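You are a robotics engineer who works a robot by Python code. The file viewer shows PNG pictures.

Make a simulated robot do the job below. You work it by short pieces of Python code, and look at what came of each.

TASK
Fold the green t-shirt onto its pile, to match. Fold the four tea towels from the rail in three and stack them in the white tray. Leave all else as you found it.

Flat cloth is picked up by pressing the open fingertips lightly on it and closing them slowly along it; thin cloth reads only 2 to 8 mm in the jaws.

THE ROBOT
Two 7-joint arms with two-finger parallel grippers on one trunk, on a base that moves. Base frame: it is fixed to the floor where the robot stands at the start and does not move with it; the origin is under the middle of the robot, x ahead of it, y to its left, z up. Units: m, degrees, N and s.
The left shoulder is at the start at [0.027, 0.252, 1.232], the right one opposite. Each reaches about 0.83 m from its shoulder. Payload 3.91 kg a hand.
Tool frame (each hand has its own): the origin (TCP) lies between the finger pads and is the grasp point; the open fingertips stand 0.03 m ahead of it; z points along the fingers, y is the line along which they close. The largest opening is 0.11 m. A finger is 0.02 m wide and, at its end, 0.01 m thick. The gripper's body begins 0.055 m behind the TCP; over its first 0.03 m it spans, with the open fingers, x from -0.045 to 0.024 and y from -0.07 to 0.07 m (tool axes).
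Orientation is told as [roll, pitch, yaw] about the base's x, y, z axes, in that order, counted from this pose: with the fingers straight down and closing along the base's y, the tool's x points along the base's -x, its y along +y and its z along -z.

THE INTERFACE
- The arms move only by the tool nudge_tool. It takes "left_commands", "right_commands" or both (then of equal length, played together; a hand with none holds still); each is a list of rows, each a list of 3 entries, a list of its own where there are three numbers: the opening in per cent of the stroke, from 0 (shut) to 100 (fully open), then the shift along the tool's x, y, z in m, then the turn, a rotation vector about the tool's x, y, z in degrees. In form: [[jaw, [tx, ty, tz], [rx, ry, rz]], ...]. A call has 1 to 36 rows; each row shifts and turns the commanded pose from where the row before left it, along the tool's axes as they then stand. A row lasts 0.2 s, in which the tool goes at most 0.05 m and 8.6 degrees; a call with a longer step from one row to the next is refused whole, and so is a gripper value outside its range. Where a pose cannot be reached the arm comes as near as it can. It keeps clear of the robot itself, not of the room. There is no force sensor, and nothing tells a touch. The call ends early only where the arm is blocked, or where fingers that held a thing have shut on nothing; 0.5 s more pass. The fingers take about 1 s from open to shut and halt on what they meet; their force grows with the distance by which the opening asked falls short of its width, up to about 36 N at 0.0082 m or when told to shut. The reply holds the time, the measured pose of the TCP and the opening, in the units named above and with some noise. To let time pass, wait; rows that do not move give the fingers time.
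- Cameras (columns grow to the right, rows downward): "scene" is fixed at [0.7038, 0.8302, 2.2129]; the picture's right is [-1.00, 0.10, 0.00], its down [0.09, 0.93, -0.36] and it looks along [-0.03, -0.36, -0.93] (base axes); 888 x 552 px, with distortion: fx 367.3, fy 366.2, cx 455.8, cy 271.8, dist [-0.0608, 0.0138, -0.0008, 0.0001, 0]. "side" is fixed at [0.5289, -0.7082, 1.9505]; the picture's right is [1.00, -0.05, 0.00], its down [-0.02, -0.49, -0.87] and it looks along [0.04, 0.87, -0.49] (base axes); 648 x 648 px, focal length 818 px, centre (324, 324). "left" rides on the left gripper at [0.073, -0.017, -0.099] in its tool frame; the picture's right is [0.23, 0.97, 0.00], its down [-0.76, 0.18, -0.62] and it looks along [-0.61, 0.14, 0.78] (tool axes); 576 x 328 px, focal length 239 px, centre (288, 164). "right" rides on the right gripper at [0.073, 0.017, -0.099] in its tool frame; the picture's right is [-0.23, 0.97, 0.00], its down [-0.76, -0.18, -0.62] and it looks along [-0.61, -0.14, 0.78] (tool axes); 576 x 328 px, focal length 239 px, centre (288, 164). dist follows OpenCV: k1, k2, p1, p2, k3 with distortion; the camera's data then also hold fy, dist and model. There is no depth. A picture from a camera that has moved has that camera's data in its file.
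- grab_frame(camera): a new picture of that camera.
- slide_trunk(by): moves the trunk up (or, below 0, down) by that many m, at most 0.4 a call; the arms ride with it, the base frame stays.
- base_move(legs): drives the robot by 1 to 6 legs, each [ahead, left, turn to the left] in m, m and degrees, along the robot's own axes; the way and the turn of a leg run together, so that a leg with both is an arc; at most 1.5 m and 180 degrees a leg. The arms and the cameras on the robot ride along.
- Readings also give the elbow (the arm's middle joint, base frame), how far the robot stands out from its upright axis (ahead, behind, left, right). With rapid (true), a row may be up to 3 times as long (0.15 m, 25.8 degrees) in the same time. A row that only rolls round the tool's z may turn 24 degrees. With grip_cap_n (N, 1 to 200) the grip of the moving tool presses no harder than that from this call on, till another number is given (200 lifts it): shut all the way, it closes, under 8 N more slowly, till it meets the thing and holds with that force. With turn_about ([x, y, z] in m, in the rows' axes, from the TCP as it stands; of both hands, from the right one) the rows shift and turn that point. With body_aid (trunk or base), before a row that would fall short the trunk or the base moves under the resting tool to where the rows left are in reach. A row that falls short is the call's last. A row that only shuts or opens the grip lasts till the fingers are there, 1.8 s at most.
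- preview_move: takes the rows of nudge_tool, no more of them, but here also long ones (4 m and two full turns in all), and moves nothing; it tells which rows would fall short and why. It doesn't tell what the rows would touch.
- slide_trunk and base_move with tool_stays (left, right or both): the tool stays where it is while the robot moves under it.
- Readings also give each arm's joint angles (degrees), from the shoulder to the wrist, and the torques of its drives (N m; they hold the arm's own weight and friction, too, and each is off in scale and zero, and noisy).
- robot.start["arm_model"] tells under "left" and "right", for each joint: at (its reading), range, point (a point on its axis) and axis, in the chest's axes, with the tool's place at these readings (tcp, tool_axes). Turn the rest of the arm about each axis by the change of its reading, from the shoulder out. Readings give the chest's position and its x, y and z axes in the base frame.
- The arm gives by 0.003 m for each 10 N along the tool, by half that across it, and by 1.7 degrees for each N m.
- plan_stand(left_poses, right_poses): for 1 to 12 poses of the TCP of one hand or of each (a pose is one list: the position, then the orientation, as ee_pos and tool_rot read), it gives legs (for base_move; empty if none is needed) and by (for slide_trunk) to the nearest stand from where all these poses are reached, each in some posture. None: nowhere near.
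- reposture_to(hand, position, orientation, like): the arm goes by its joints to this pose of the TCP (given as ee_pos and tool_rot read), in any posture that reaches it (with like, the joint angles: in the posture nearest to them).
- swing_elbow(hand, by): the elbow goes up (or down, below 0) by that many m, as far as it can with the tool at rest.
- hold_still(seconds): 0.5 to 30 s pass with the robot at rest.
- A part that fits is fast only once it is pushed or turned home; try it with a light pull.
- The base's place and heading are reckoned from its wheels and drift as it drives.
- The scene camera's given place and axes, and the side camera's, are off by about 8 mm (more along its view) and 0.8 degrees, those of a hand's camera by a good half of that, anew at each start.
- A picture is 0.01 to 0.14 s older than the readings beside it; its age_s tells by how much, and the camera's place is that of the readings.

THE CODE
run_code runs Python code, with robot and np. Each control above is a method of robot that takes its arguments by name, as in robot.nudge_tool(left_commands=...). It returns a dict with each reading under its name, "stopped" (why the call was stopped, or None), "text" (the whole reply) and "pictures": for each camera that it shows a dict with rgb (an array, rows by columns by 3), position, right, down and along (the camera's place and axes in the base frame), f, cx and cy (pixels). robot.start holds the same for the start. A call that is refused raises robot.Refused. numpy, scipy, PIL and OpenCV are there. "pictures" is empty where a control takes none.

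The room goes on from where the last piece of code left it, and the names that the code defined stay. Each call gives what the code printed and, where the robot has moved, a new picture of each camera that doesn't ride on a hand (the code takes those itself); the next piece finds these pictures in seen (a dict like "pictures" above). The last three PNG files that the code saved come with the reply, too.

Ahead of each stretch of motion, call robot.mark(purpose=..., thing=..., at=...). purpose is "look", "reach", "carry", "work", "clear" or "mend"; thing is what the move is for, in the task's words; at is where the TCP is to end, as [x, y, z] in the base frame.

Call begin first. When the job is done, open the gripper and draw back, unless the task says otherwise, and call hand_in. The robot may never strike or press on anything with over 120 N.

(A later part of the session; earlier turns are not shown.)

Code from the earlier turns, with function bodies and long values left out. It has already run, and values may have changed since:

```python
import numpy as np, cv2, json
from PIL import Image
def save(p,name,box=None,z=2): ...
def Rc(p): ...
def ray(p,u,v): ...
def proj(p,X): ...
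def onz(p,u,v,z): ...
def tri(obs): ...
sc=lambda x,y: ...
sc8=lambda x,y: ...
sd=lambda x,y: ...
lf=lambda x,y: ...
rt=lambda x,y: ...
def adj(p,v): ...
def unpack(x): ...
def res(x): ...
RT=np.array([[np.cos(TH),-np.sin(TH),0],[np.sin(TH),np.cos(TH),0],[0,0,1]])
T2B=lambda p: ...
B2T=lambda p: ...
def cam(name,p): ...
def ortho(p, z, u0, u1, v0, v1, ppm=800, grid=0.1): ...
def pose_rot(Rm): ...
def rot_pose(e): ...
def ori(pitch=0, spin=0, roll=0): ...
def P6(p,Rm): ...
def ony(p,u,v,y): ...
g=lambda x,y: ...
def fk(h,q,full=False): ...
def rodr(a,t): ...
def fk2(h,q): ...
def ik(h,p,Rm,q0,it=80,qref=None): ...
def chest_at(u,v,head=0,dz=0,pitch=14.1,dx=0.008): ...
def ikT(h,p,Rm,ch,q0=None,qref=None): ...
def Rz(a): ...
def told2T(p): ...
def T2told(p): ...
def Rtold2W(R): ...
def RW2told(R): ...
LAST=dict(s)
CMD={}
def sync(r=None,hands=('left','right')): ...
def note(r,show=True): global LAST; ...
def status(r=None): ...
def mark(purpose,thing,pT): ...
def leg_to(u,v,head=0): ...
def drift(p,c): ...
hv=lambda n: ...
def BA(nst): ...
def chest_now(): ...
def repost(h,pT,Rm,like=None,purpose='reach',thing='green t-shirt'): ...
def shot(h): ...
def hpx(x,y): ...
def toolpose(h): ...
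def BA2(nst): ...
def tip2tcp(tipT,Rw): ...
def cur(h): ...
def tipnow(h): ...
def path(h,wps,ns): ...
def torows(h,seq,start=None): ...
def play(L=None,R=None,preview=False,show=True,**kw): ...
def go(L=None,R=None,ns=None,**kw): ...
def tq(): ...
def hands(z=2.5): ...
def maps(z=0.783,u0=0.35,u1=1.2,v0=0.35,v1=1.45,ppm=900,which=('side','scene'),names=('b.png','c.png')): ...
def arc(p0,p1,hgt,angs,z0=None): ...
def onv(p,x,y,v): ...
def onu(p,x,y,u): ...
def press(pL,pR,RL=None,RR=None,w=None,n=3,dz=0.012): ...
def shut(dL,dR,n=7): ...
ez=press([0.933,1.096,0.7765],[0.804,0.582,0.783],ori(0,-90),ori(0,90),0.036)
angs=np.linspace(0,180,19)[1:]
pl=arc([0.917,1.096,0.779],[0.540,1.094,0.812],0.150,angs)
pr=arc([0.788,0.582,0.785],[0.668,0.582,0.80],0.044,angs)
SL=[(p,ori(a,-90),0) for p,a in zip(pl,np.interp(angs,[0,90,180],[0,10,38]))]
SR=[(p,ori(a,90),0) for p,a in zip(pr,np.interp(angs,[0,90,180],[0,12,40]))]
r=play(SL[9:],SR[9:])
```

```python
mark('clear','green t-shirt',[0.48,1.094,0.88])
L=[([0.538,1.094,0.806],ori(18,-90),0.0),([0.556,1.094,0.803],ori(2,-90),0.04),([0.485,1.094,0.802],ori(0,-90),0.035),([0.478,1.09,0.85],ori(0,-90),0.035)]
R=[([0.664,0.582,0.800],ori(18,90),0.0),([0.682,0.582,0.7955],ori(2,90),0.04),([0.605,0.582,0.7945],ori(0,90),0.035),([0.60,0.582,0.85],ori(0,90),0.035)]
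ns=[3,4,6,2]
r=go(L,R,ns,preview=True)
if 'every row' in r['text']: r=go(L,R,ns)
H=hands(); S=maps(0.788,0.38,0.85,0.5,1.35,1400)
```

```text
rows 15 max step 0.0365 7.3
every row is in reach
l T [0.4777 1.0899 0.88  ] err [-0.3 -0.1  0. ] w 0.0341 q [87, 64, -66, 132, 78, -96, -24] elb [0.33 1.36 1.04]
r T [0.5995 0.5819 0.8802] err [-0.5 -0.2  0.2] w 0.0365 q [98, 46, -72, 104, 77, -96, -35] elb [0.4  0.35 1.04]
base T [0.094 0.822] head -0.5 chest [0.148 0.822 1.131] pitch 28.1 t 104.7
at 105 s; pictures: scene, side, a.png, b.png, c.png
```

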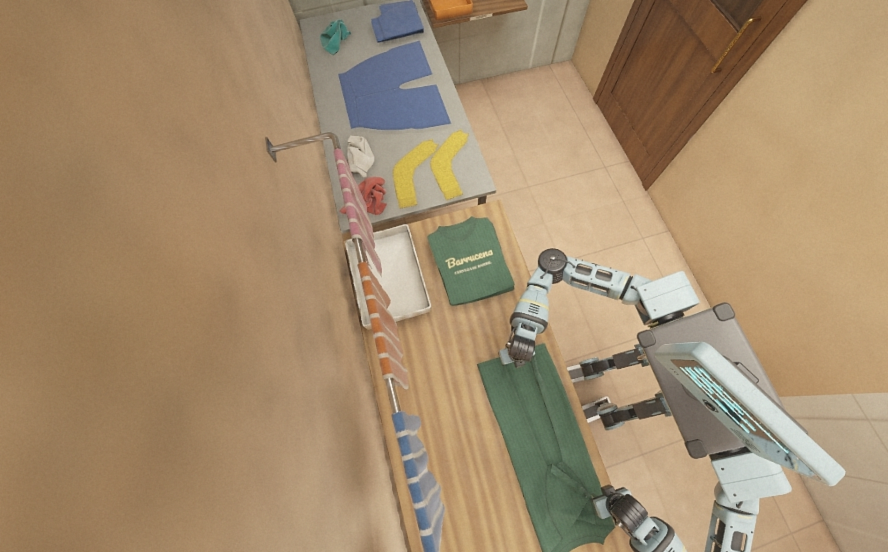

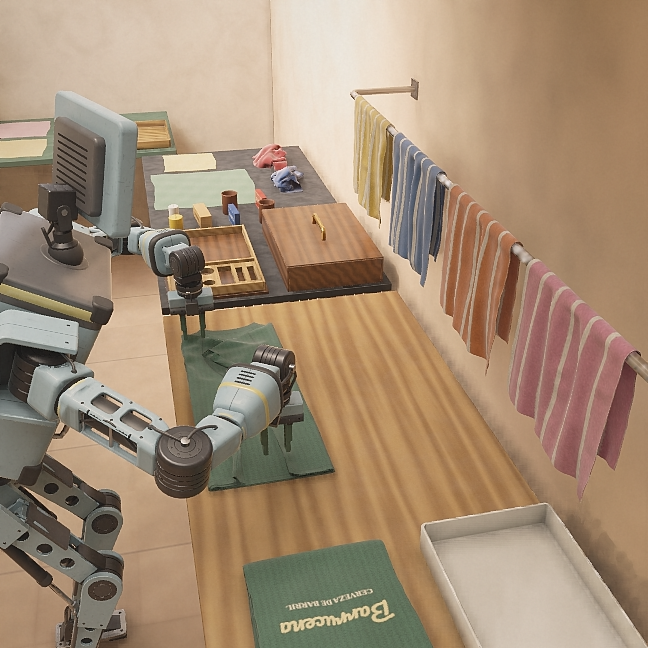

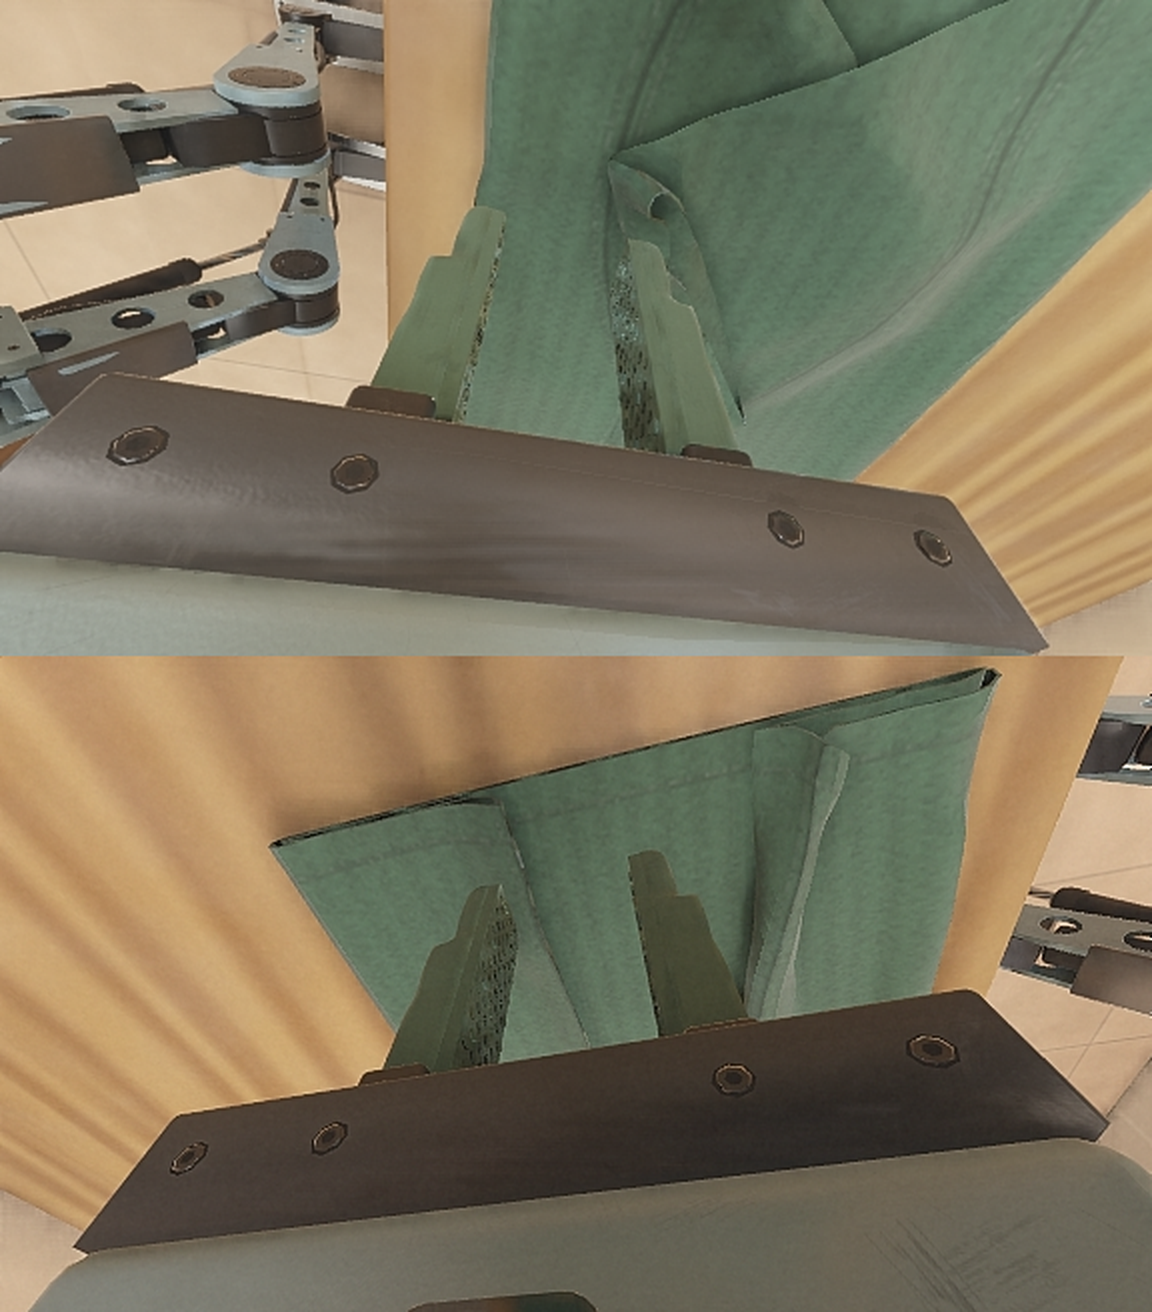

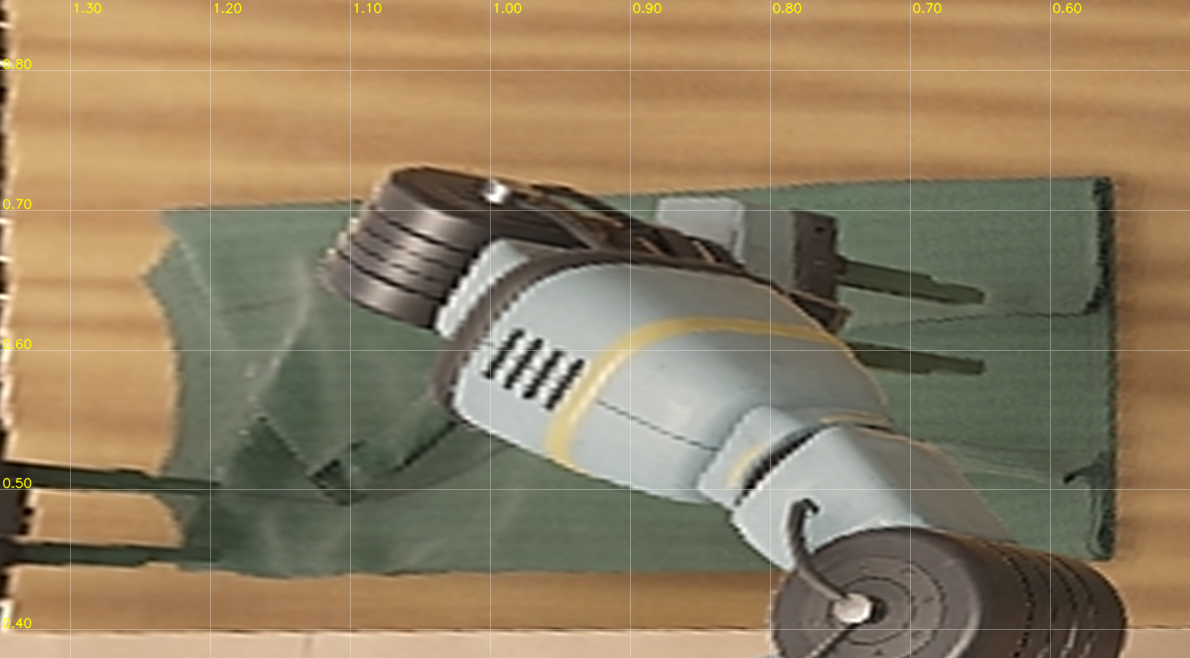

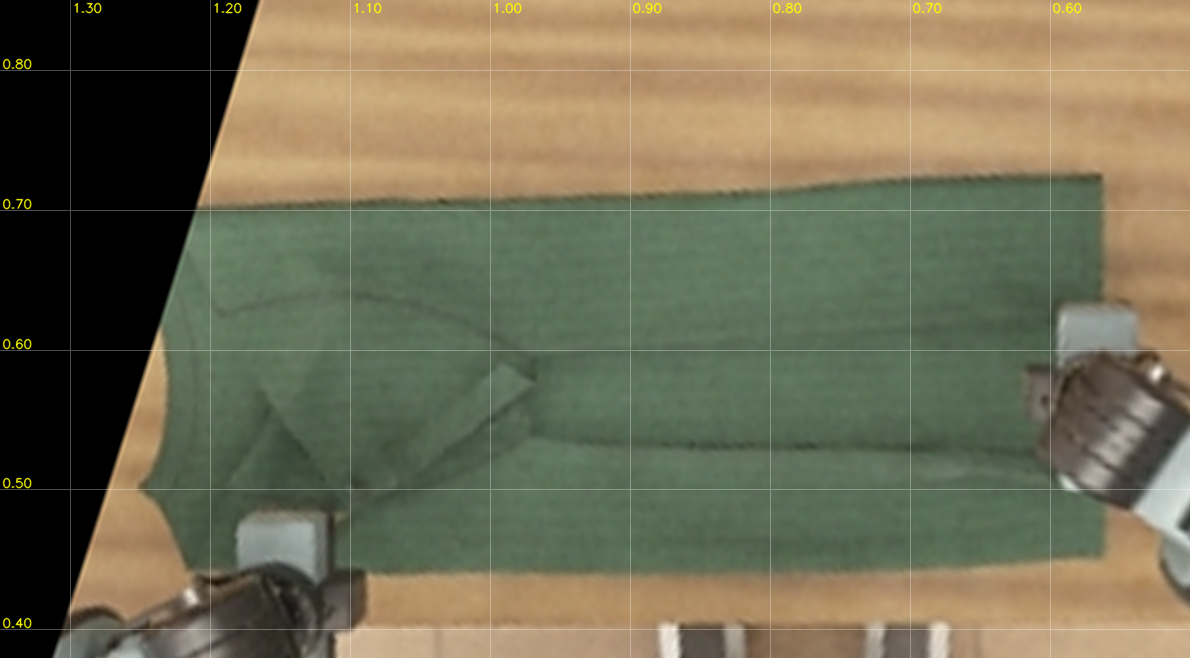

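```python
def segd(p1,q1,p2,q2):
    t=np.linspace(0,1,12)[:,None]; A=p1+(q1-p1)*t; B=p2+(q2-p2)*t
    return np.linalg.norm(A[:,None]-B[None],axis=2).min()
def arms(ch,pl,Rl,pr,Rr,ql=None,qr=None):
    c,Rch=ch; out={}
    for h,p,Rm,q0 in(('left',pl,Rl,ql),('right',pr,Rr,qr)):
        q0=np.array([88,40,-68,100,70,-92,45.]) if q0 is None else np.array(q0,float)
        q,e,er,pts=ik(h,Rch.T@(T2B(tip2tcp(p,Rm))-c),Rch.T@Rm,q0)
        tcp=fk2(h,q)[0]; out[h]=(q,e,[pts[1],pts[3],pts[5],tcp])
    a,b=out['left'][2],out['right'][2]
    d=min(segd(a[i],a[i+1],b[j],b[j+1]) for i in range(3) for j in range(3))
    def chestd(P):
        t=np.linspace(0,1,10)[:,None]; X=np.vstack([P[1]+(P[2]-P[1])*t,P[2]+(P[3]-P[2])*t,P[0]+(P[1]-P[0])*(0.6+0.4*t)])
        dd=np.maximum(np.abs(X-[0,0,-0.13])-[0.12,0.17,0.25],0); return np.linalg.norm(dd,axis=1).min()
    return 'L %s e%.3f c%.2f R %s e%.3f c%.2f d%.2f'%(out['left'][0].astype(int).tolist(),out['left'][1],chestd(a),out['right'][0].astype(int).tolist(),out['right'][1],chestd(b),d)
for head in (0,12,24):
  for ub in (0.10,):
    print('heading',head,ub)
    ch=chest_at(ub,0,head,-0.106,28.1,0.052)
    for rel,roll in ((-0.2,0),(-0.12,0),(-0.04,0),(0.05,0),(0.12,0),(0.2,0),(-0.05,-30),(0.03,-30),(0.1,-30)):
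        Rm=ori(0,0,roll); print(' ',rel,roll,arms(ch,[0.48,rel,0.785],Rm,[0.69,rel,0.785],Rm))
```

```text
heading 0 0.1
  -0.2 0 L [90, -21, -82, 69, 59, -96, 86] e0.000 c0.08 R [92, 29, -69, 77, 67, -92, 43] e0.000 c0.19 d0.13
  -0.12 0 L [86, -6, -79, 89, 57, -102, 89] e0.000 c0.10 R [94, 19, -70, 73, 65, -93, 49] e0.000 c0.16 d0.15
  -0.04 0 L [85, 6, -77, 104, 59, -103, 90] e0.000 c0.13 R [95, 7, -72, 64, 63, -92, 52] e0.000 c0.13 d0.16
  0.05 0 L [83, 22, -75, 116, 61, -103, 86] e0.000 c0.17 R [98, -8, -73, 46, 62, -89, 51] e0.000 c0.10 d0.15
  0.12 0 L [82, 34, -73, 123, 62, -101, 81] e0.000 c0.20 R [105, -21, -90, 28, 80, -79, 50] e0.008 c0.07 d0.15
  0.2 0 L [80, 49, -70, 127, 64, -96, 73] e0.000 c0.23 R [106, -21, -94, 34, 81, -71, 59] e0.049 c0.07 d0.18
  -0.05 -30 L [74, 22, -69, 115, 57, -76, 80] e0.000 c0.17 R [100, -11, -85, 38, 53, -104, 49] e0.000 c0.09 d0.15
  0.03 -30 L [71, 35, -65, 122, 63, -74, 74] e0.000 c0.20 R [104, -21, -96, 29, 66, -97, 52] e0.021 c0.07 d0.16
  0.1 -30 L [68, 48, -61, 125, 70, -70, 66] e0.000 c0.22 R [100, -21, -84, 34, 53, -98, 57] e0.060 c0.08 d0.18
heading 12 0.1
  -0.2 0 L [97, -21, -93, 69, 71, -86, 92] e0.080 c0.08 R [86, 49, -64, 92, 70, -91, 50] e0.000 c0.23 d0.19
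  -0.12 0 L [87, -20, -82, 76, 57, -99, 80] e0.000 c0.08 R [89, 38, -66, 89, 67, -93, 57] e0.000 c0.21 d0.17
  -0.04 0 L [87, -6, -81, 92, 58, -101, 80] e0.000 c0.11 R [91, 27, -68, 82, 65, -94, 61] e0.000 c0.18 d0.18
  0.05 0 L [86, 8, -78, 105, 60, -102, 78] e0.000 c0.14 R [94, 12, -70, 69, 63, -94, 63] e0.000 c0.15 d0.18
  0.12 0 L [86, 20, -76, 112, 62, -101, 73] e0.000 c0.16 R [96, 0, -71, 53, 62, -91, 61] e0.000 c0.12 d0.18
  0.2 0 L [85, 32, -73, 116, 64, -99, 65] e0.000 c0.19 R [106, -21, -89, 18, 82, -79, 52] e0.004 c0.07 d0.16
  -0.05 -30 L [76, 8, -73, 104, 60, -77, 71] e0.000 c0.14 R [97, 11, -81, 65, 56, -112, 62] e0.000 c0.14 d0.18
  0.03 -30 L [75, 21, -69, 111, 65, -77, 66] e0.000 c0.16 R [100, -4, -82, 43, 56, -108, 58] e0.000 c0.11 d0.17
  0.1 -30 L [74, 32, -65, 114, 71, -76, 58] e0.000 c0.19 R [103, -21, -89, 19, 62, -100, 53] e0.011 c0.08 d0.16
heading 24 0.1
  -0.2 0 L [92, -21, -95, 72, 71, -89, 96] e0.162 c0.08 R [77, 70, -61, 104, 75, -83, 55] e0.000 c0.27 d0.25
  -0.12 0 L [96, -21, -94, 74, 72, -88, 85] e0.076 c0.08 R [81, 58, -62, 102, 71, -89, 63] e0.000 c0.25 d0.21
  -0.04 0 L [87, -19, -84, 80, 58, -99, 71] e0.000 c0.08 R [85, 46, -64, 97, 68, -93, 69] e0.000 c0.22 d0.19
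  0.05 0 L [88, -4, -81, 93, 60, -100, 69] e0.000 c0.11 R [89, 32, -66, 86, 65, -95, 72] e0.000 c0.19 d0.19
  0.12 0 L [88, 6, -79, 100, 61, -100, 64] e0.000 c0.13 R [92, 20, -68, 74, 63, -94, 72] e0.000 c0.16 d0.19
  0.2 0 L [88, 17, -77, 104, 63, -99, 57] e0.000 c0.16 R [96, 5, -69, 55, 61, -91, 69] e0.000 c0.13 d0.19
  -0.05 -30 L [78, -3, -76, 92, 63, -78, 62] e0.000 c0.11 R [96, 31, -82, 83, 64, -112, 73] e0.000 c0.19 d0.20
  0.03 -30 L [78, 7, -72, 99, 68, -79, 57] e0.000 c0.13 R [98, 18, -82, 68, 63, -112, 72] e0.000 c0.16 d0.19
  0.1 -30 L [78, 16, -69, 102, 72, -79, 51] e0.000 c0.16 R [99, 3, -79, 48, 58, -111, 66] e0.000 c0.12 d0.19
at 105 s; pictures: none, as the robot has not moved
```

```python
mark('reach','green t-shirt',[0.48,0.596,0.815])
L=[([0.485,0.88,0.86],ori(0,-45),0.04),([0.483,0.668,0.845],ori(0,0),0.044)]
R=[([0.66,0.63,0.855],ori(0,45),0.04),([0.69,0.668,0.845],ori(0,0),0.044)]
r=go(L,R,[6,7],preview=True)
if 'every row' in r['text']:
    r=go(L,R,[6,7])
    r=robot.base_move(legs=[leg_to(0.097,0.75)]); note(r,False); sync(r); status(r)
H=hands()
Image.fromarray(ortho(H['left'],0.785,0.4,0.76,0.5,0.75,2500,0.05)).save('b.png')
Image.fromarray(ortho(H['right'],0.791,0.4,0.76,0.5,0.75,2500,0.05)).save('c.png')
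```

```text
rows 13 max step 0.037 7.5
every row is in reach
l T [0.4831 0.6676 0.8744] err [ 0.1 -0.3 -0.6] w 0.0432 q [100, -12, -82, 84, 70, -100, 93] elb [0.47 0.97 1.02]
r T [0.6903 0.6679 0.8744] err [ 0.3 -0.  -0.6] w 0.0427 q [99, 23, -68, 77, 69, -99, 48] elb [0.47 0.46 1.03]
base T [0.094 0.822] head -0.5 chest [0.148 0.822 1.131] pitch 28.1 t 107.8
l T [0.487  0.6017 0.8746] err [0. 0. 0.] w 0.0432 q [100, -12, -82, 84, 71, -99, 93] elb [0.47 0.91 1.02]
r T [0.6944 0.6037 0.8747] err [0. 0. 0.] w 0.0427 q [99, 23, -68, 77, 69, -99, 48] elb [0.47 0.4  1.03]
base T [0.099 0.753] head 0.1 chest [0.15  0.752 1.131] pitch 28.1 t 109.4
at 109 s; pictures: scene, side, a.png, b.png, c.png
```

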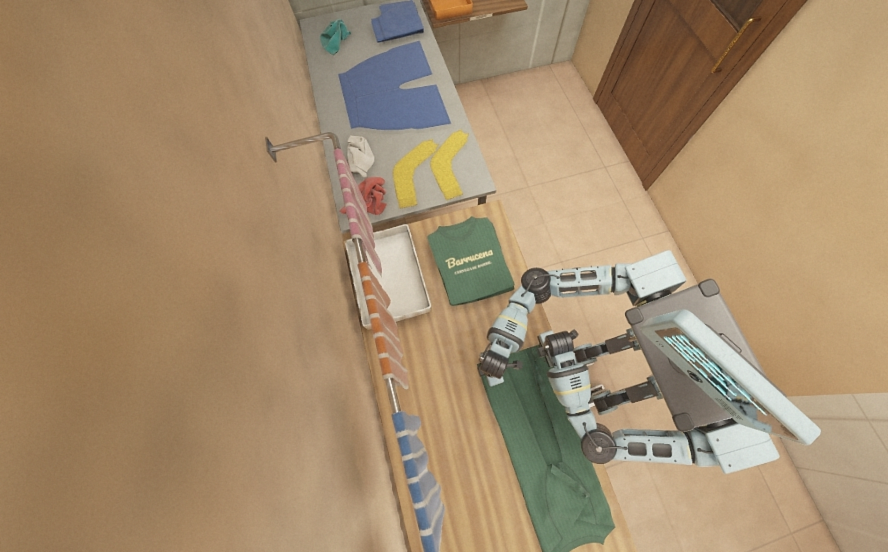

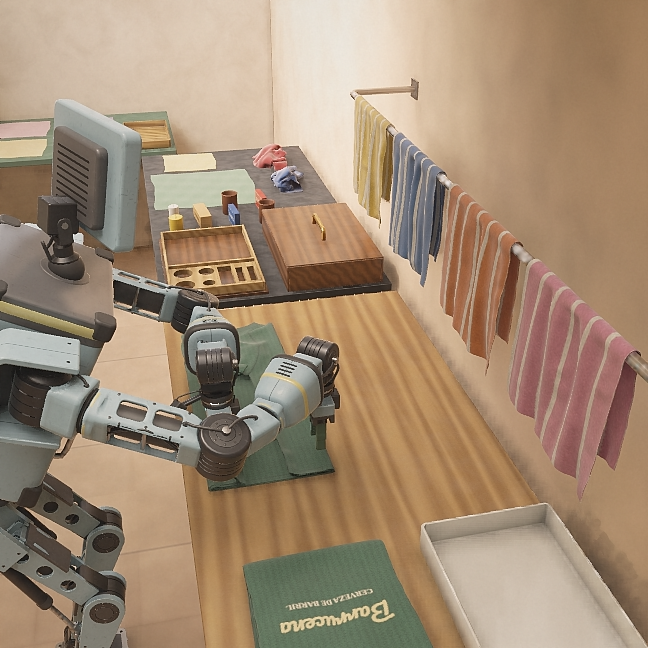

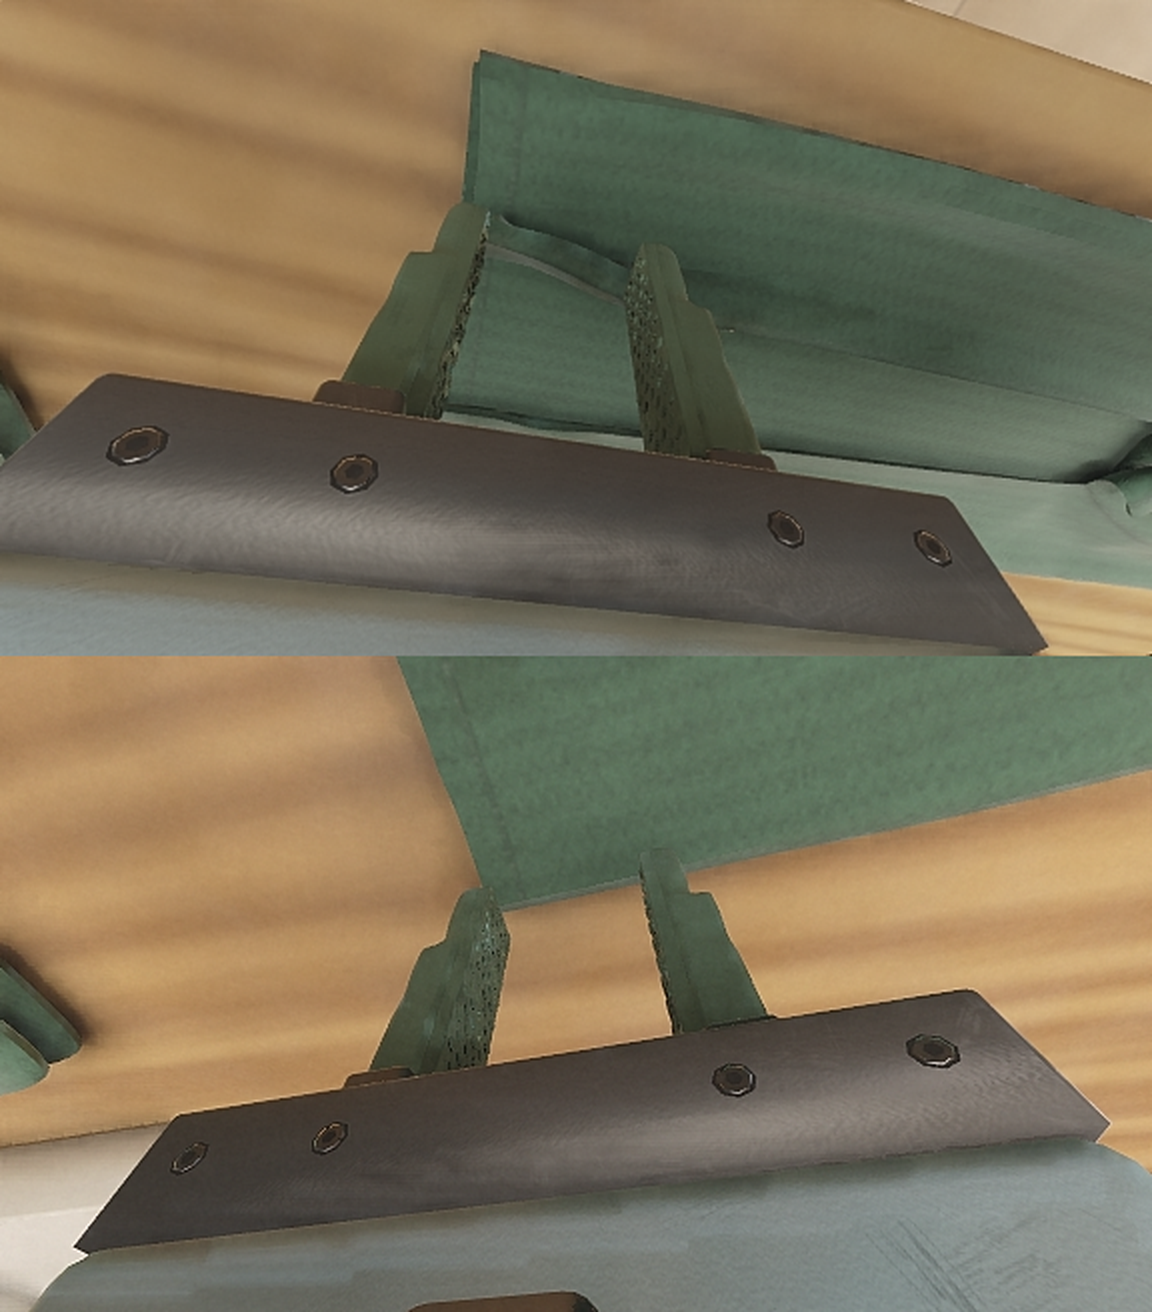

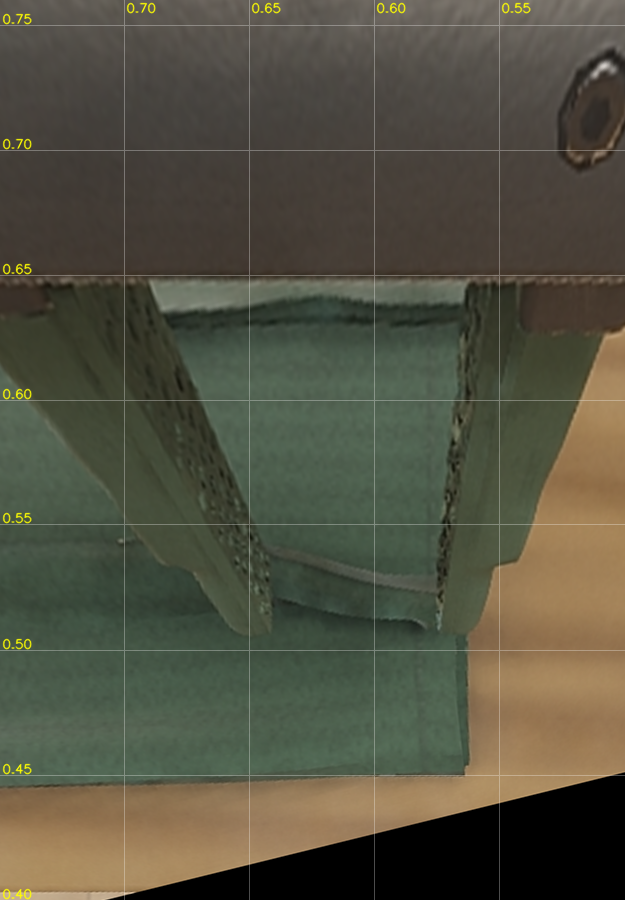

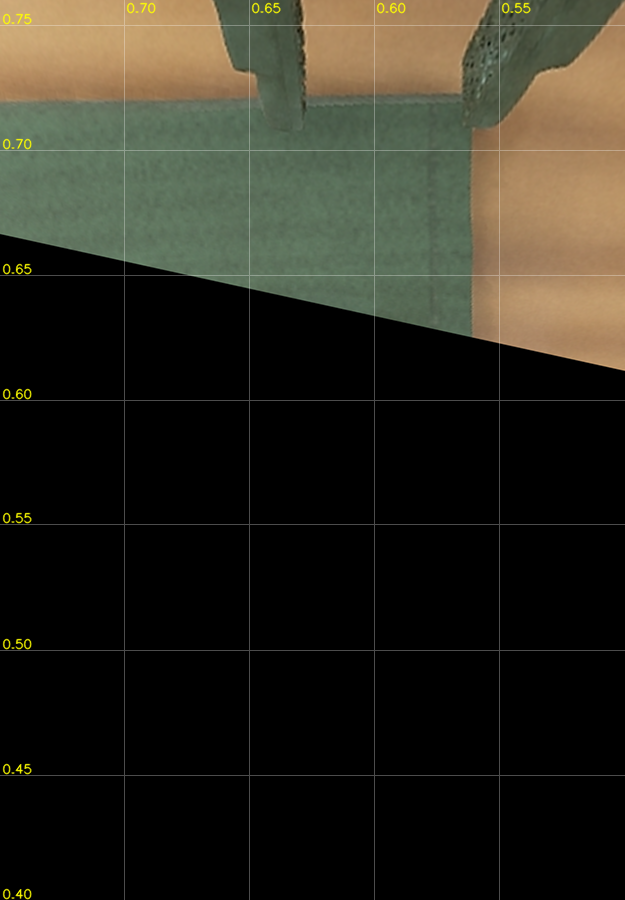

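```python
ez=press([0.483,0.597,0.7785],[0.688,0.594,0.785],ori(0,0),ori(0,0),0.044)
if 1.0<min(ez.values()) and max(ez.values())<4.5:
    r=shut([0,0.018,0],[0,0.018,0],8)
H=hands(); S={c:shot(c) for c in('side',)}; save(S['side'],'b.png',(180,400,360,510),6)
```

```text
l T [0.4828 0.5972 0.8109] err [-0.2  0.1  2.4] w 0.0432 q [94, -12, -87, 80, 65, -94, 91] elb [0.46 0.9  0.99]
r T [0.688  0.5938 0.8177] err [ 0.  -0.2  2.7] w 0.0427 q [93, 24, -69, 76, 66, -94, 47] elb [0.46 0.39 1.  ]
base T [0.099 0.753] head 0.1 chest [0.15  0.752 1.131] pitch 28.0 t 110.7
press mm {'left': np.float64(2.4), 'right': np.float64(2.7)}
l T [0.483  0.6141 0.8106] err [ 0.1 -0.9  2.1] w 0.0031 q [94, -9, -87, 84, 65, -94, 92] elb [0.46 0.92 0.99]
r T [0.6877 0.6119 0.8184] err [-0.3 -0.2  3.4] w 0.0089 q [93, 22, -69, 75, 65, -94, 48] elb [0.46 0.4  1.  ]
base T [0.099 0.753] head 0.1 chest [0.15  0.752 1.131] pitch 28.1 t 118.1
at 118 s; pictures: scene, side, a.png, b.png
```

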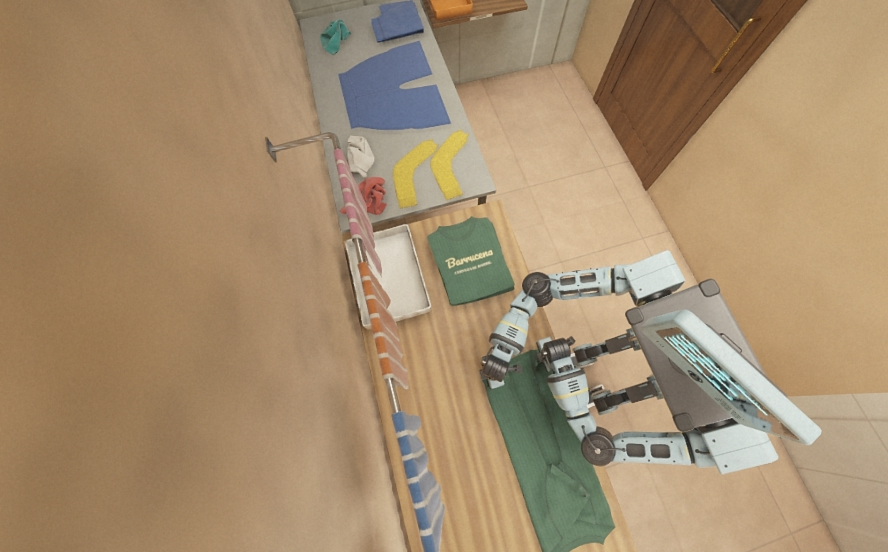

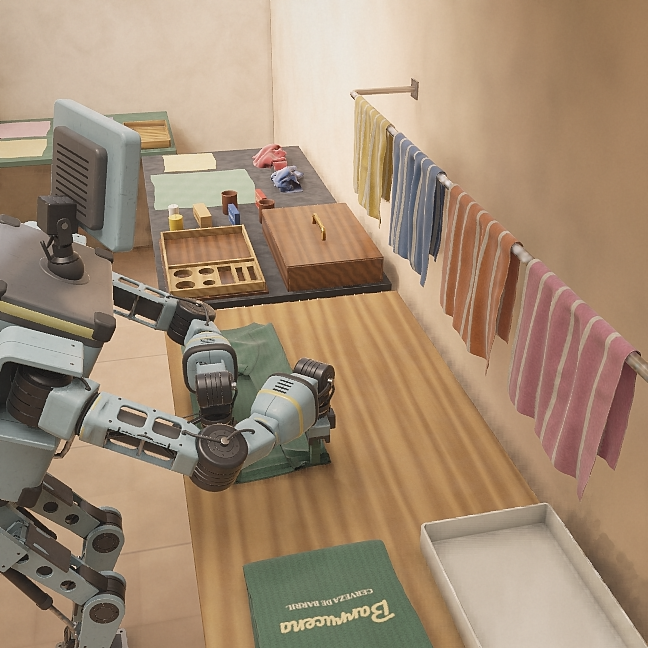

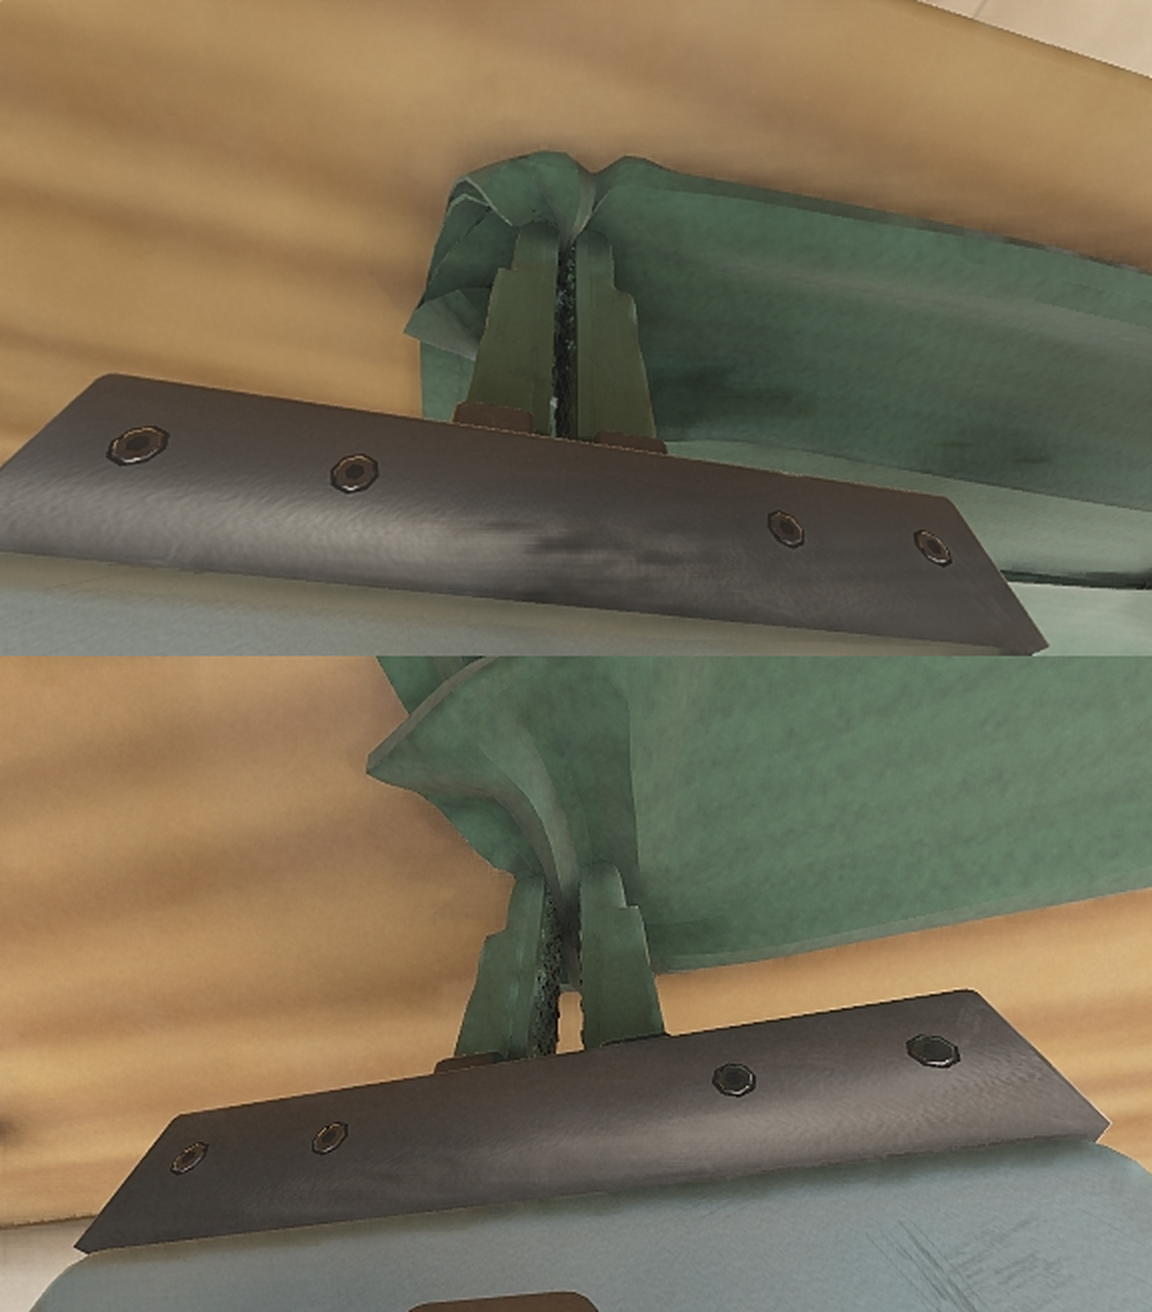

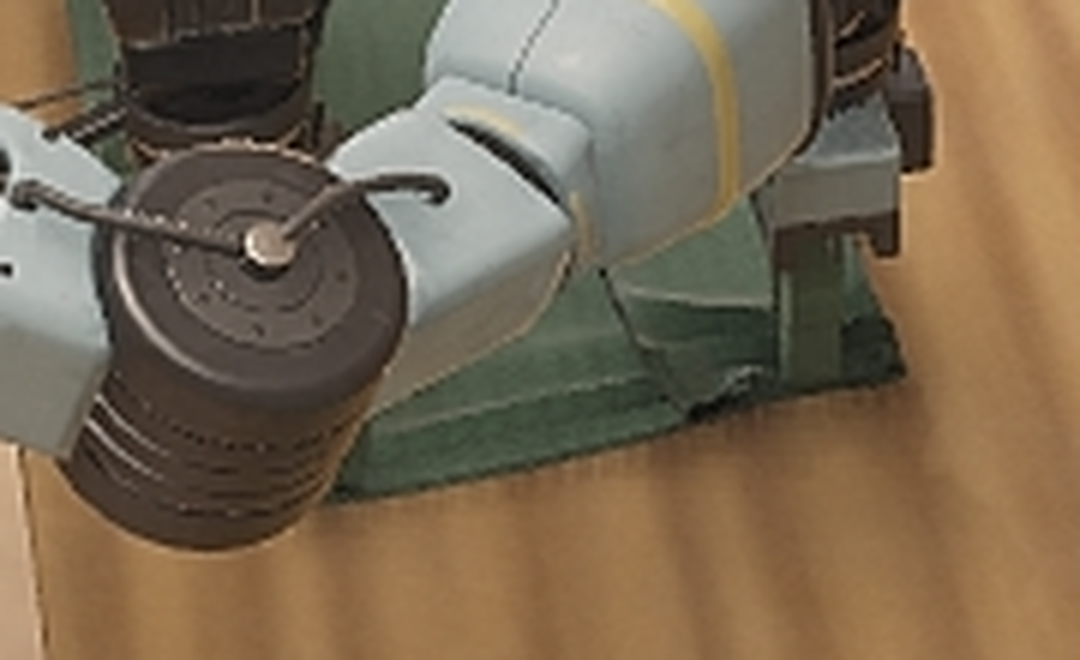

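```python
save(H['left'],'a.png',(180,50,380,220),6); print(LAST['left_tool_rot'],LAST['right_tool_rot']); print(r['text'][:300])
for h in('left','right'):
    Rw=Rtold2W(rot_pose(LAST[h+'_tool_rot'])); print(h,np.round(RT.T@Rw,3))
```

```text
[-0.2, -0.1, 10.3] [0.0, -0.1, 10.2]
clock: 118.1
left_ee_pos: [0.3623, 0.6878, 0.8106]
left_tool_rot: [-0.2, -0.1, 10.3]
left_gripper_width: 0.0031
left_joint angles: [93.7, -9.0, -86.6, 84.2, 65.1, -94.3, 91.5]
left_joint torques: [14.93, -2.8, 4.41, 2.8, -0.04, -0.17, 0.01]
left_elbow: [0.2891, 0.9881, 0.989]
right_ee_pos: [0.5642, 
left [[-1.    -0.001  0.002]
 [-0.001  1.    -0.003]
 [-0.002 -0.003 -1.   ]]
right [[-1.     0.001  0.002]
 [ 0.001  1.    -0.   ]
 [-0.002  0.    -1.   ]]
at 118 s; pictures: a.png
```

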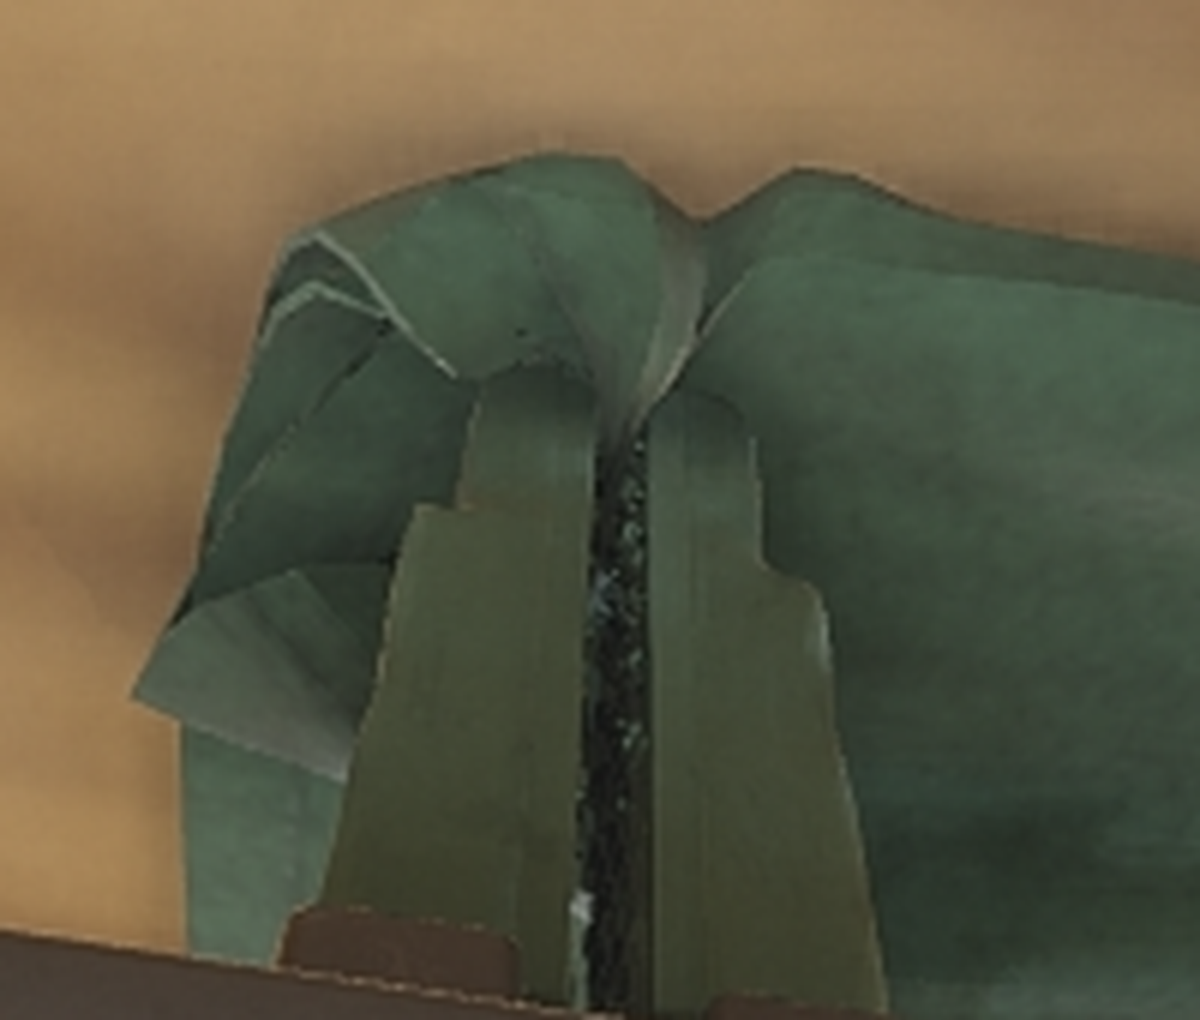

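```python
mark('mend','green t-shirt',[0.483,0.605,0.81])
r=go([([0.483,0.597,0.7785],None,0.044),([0.484,0.596,0.795],ori(0,0,2),0.046),([0.486,0.581,0.792],ori(0,0,4.5),0.052),([0.486,0.581,0.7762],None,None)],None,[6,2,2,2]); tq()
H=hands()
```

```text
l T [0.4854 0.58   0.8171] err [-0.8  1.3 11. ] w 0.0523 q [96, -18, -88, 72, 67, -96, 89] elb [0.45 0.87 1.01]
r T [0.6878 0.6119 0.8184] err [-0.2 -0.2  3.4] w 0.0089 q [93, 22, -69, 75, 65, -94, 48] elb [0.46 0.4  1.  ]
base T [0.099 0.753] head 0.1 chest [0.15  0.752 1.131] pitch 28.1 t 120.6
l tip [0.4855 0.5823 0.7872] tq [16.18, -4.62, 5.59, 4.01, -0.21, 0.01, 0.04]
r tip [0.6879 0.6119 0.7884] tq [17.32, 0.32, 4.24, 2.13, 0.1, 0.19, -0.02]
at 121 s; pictures: scene, side, a.png
```

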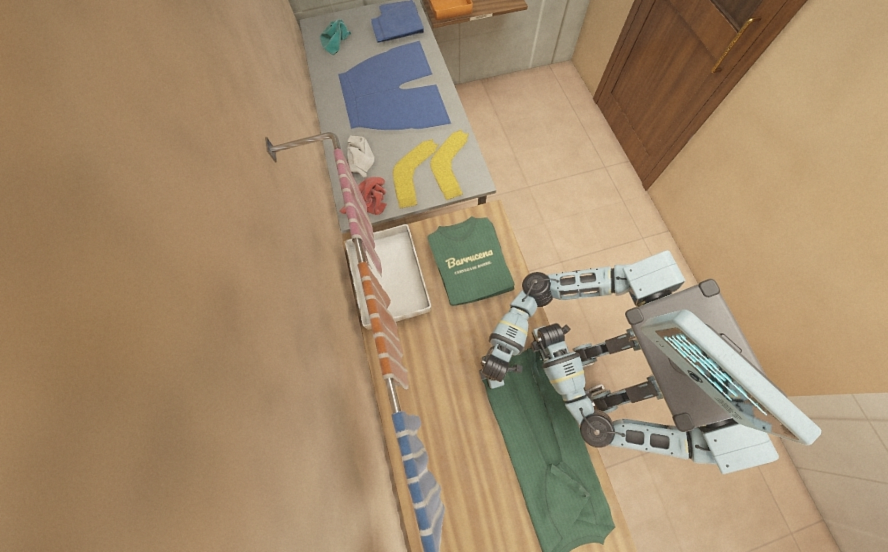

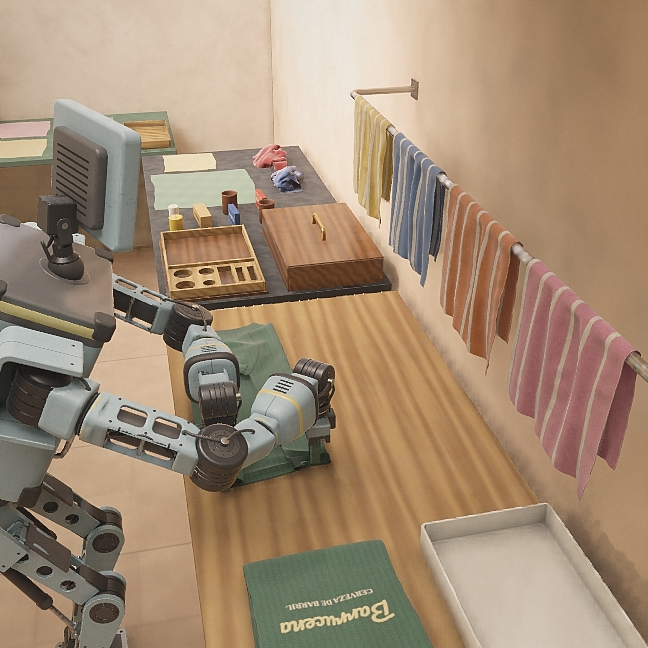

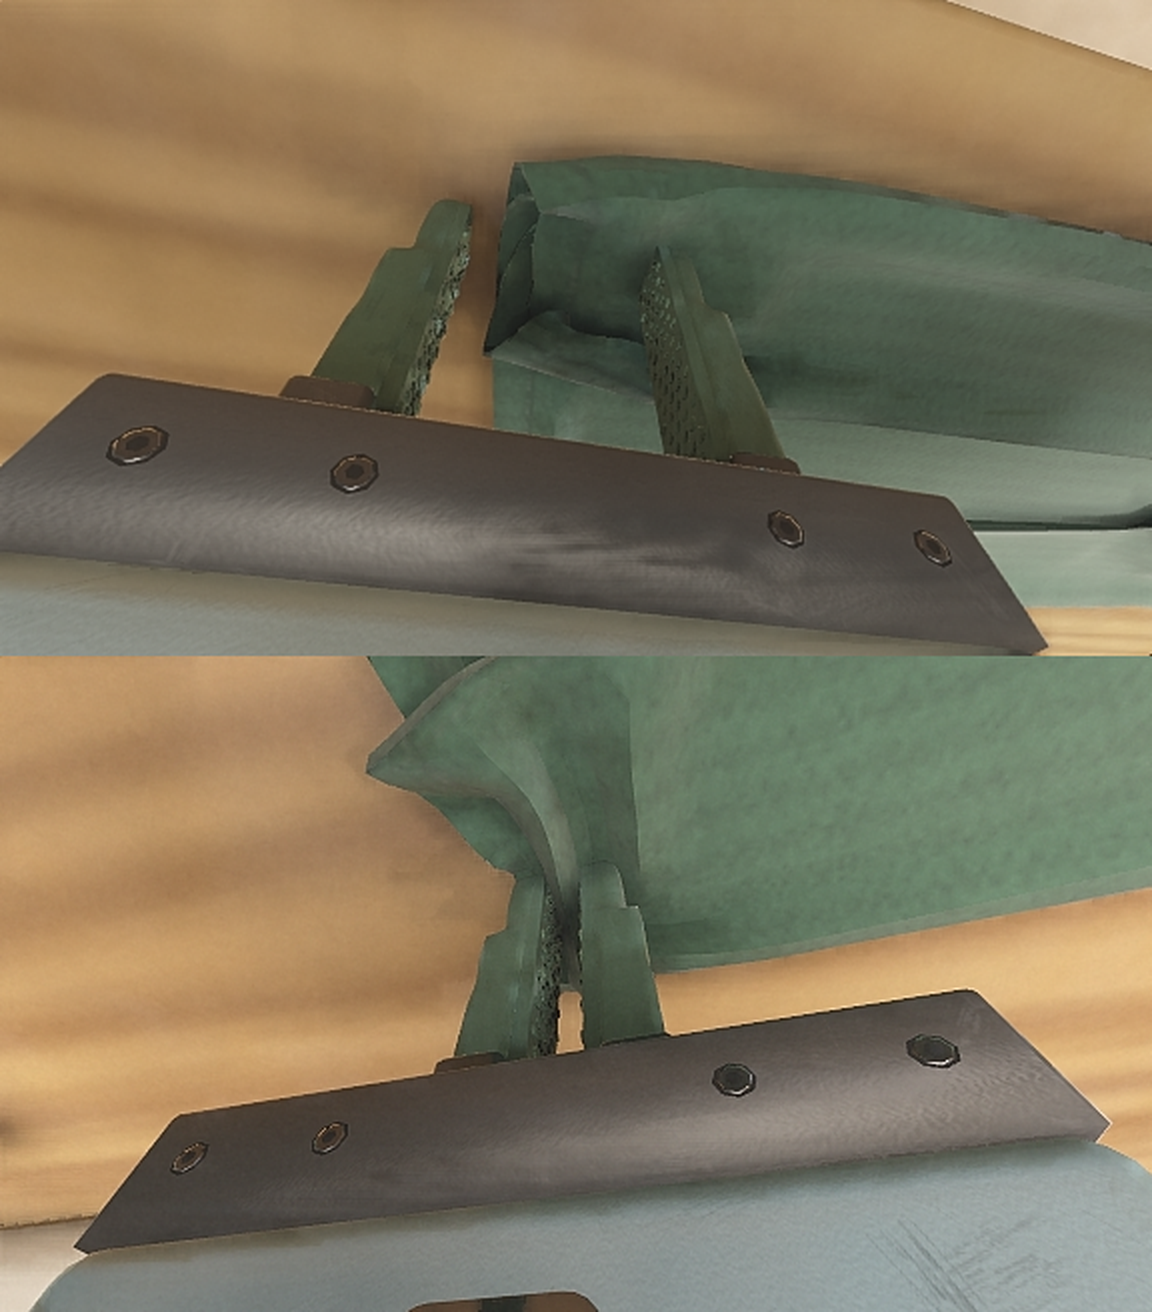

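```python
print(r['text'])
rr=robot.preview_move(left_commands=[[47.0,[0,0,0.005],[0,0,0]],[47.0,[0,0,0.005],[0,0,0]]]); print(rr['text'])
```

```text
clock: 120.6
left_ee_pos: [0.3708, 0.6547, 0.8171]
left_tool_rot: [4.4, -0.1, 10.1]
left_gripper_width: 0.0523
left_joint angles: [95.9, -18.1, -87.5, 71.8, 66.8, -96.5, 88.9]
left_joint torques: [16.18, -4.62, 5.59, 4.01, -0.21, 0.01, 0.04]
left_elbow: [0.2871, 0.9369, 1.0069]
left hand out of reach, approached as far as the arm can: row 12 (row 12: the arm would meet the robot's body; short by 0.01 m and 0.0 degrees)
right_ee_pos: [0.5643, 0.722, 0.8184]
right_tool_rot: [0.1, -0.1, 10.3]
right_gripper_width: 0.0089
right_joint angles: [93.3, 22.0, -68.9, 75.2, 65.0, -94.2, 47.9]
right_joint torques: [17.32, 0.32, 4.24, 2.13, 0.1, 0.19, -0.02]
right_elbow: [0.3799, 0.4751, 0.9981]
left joints allow a turn about the tool's z of: [0.0, -10.0]
trunk travel left (down, up): [-0.386, 0.129]
robot x, y, heading: [-0.0398, 0.756, 10.3]
stands out: [0.64, 0.3, 0.32, 0.43]
chest position: [0.0101, 0.7643, 1.131]
chest axes: [[0.8683, 0.1571, -0.4705], [-0.1781, 0.984, 0.0], [0.463, 0.0838, 0.8824]]
every row is in reach
at 121 s; pictures: scene, side
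```

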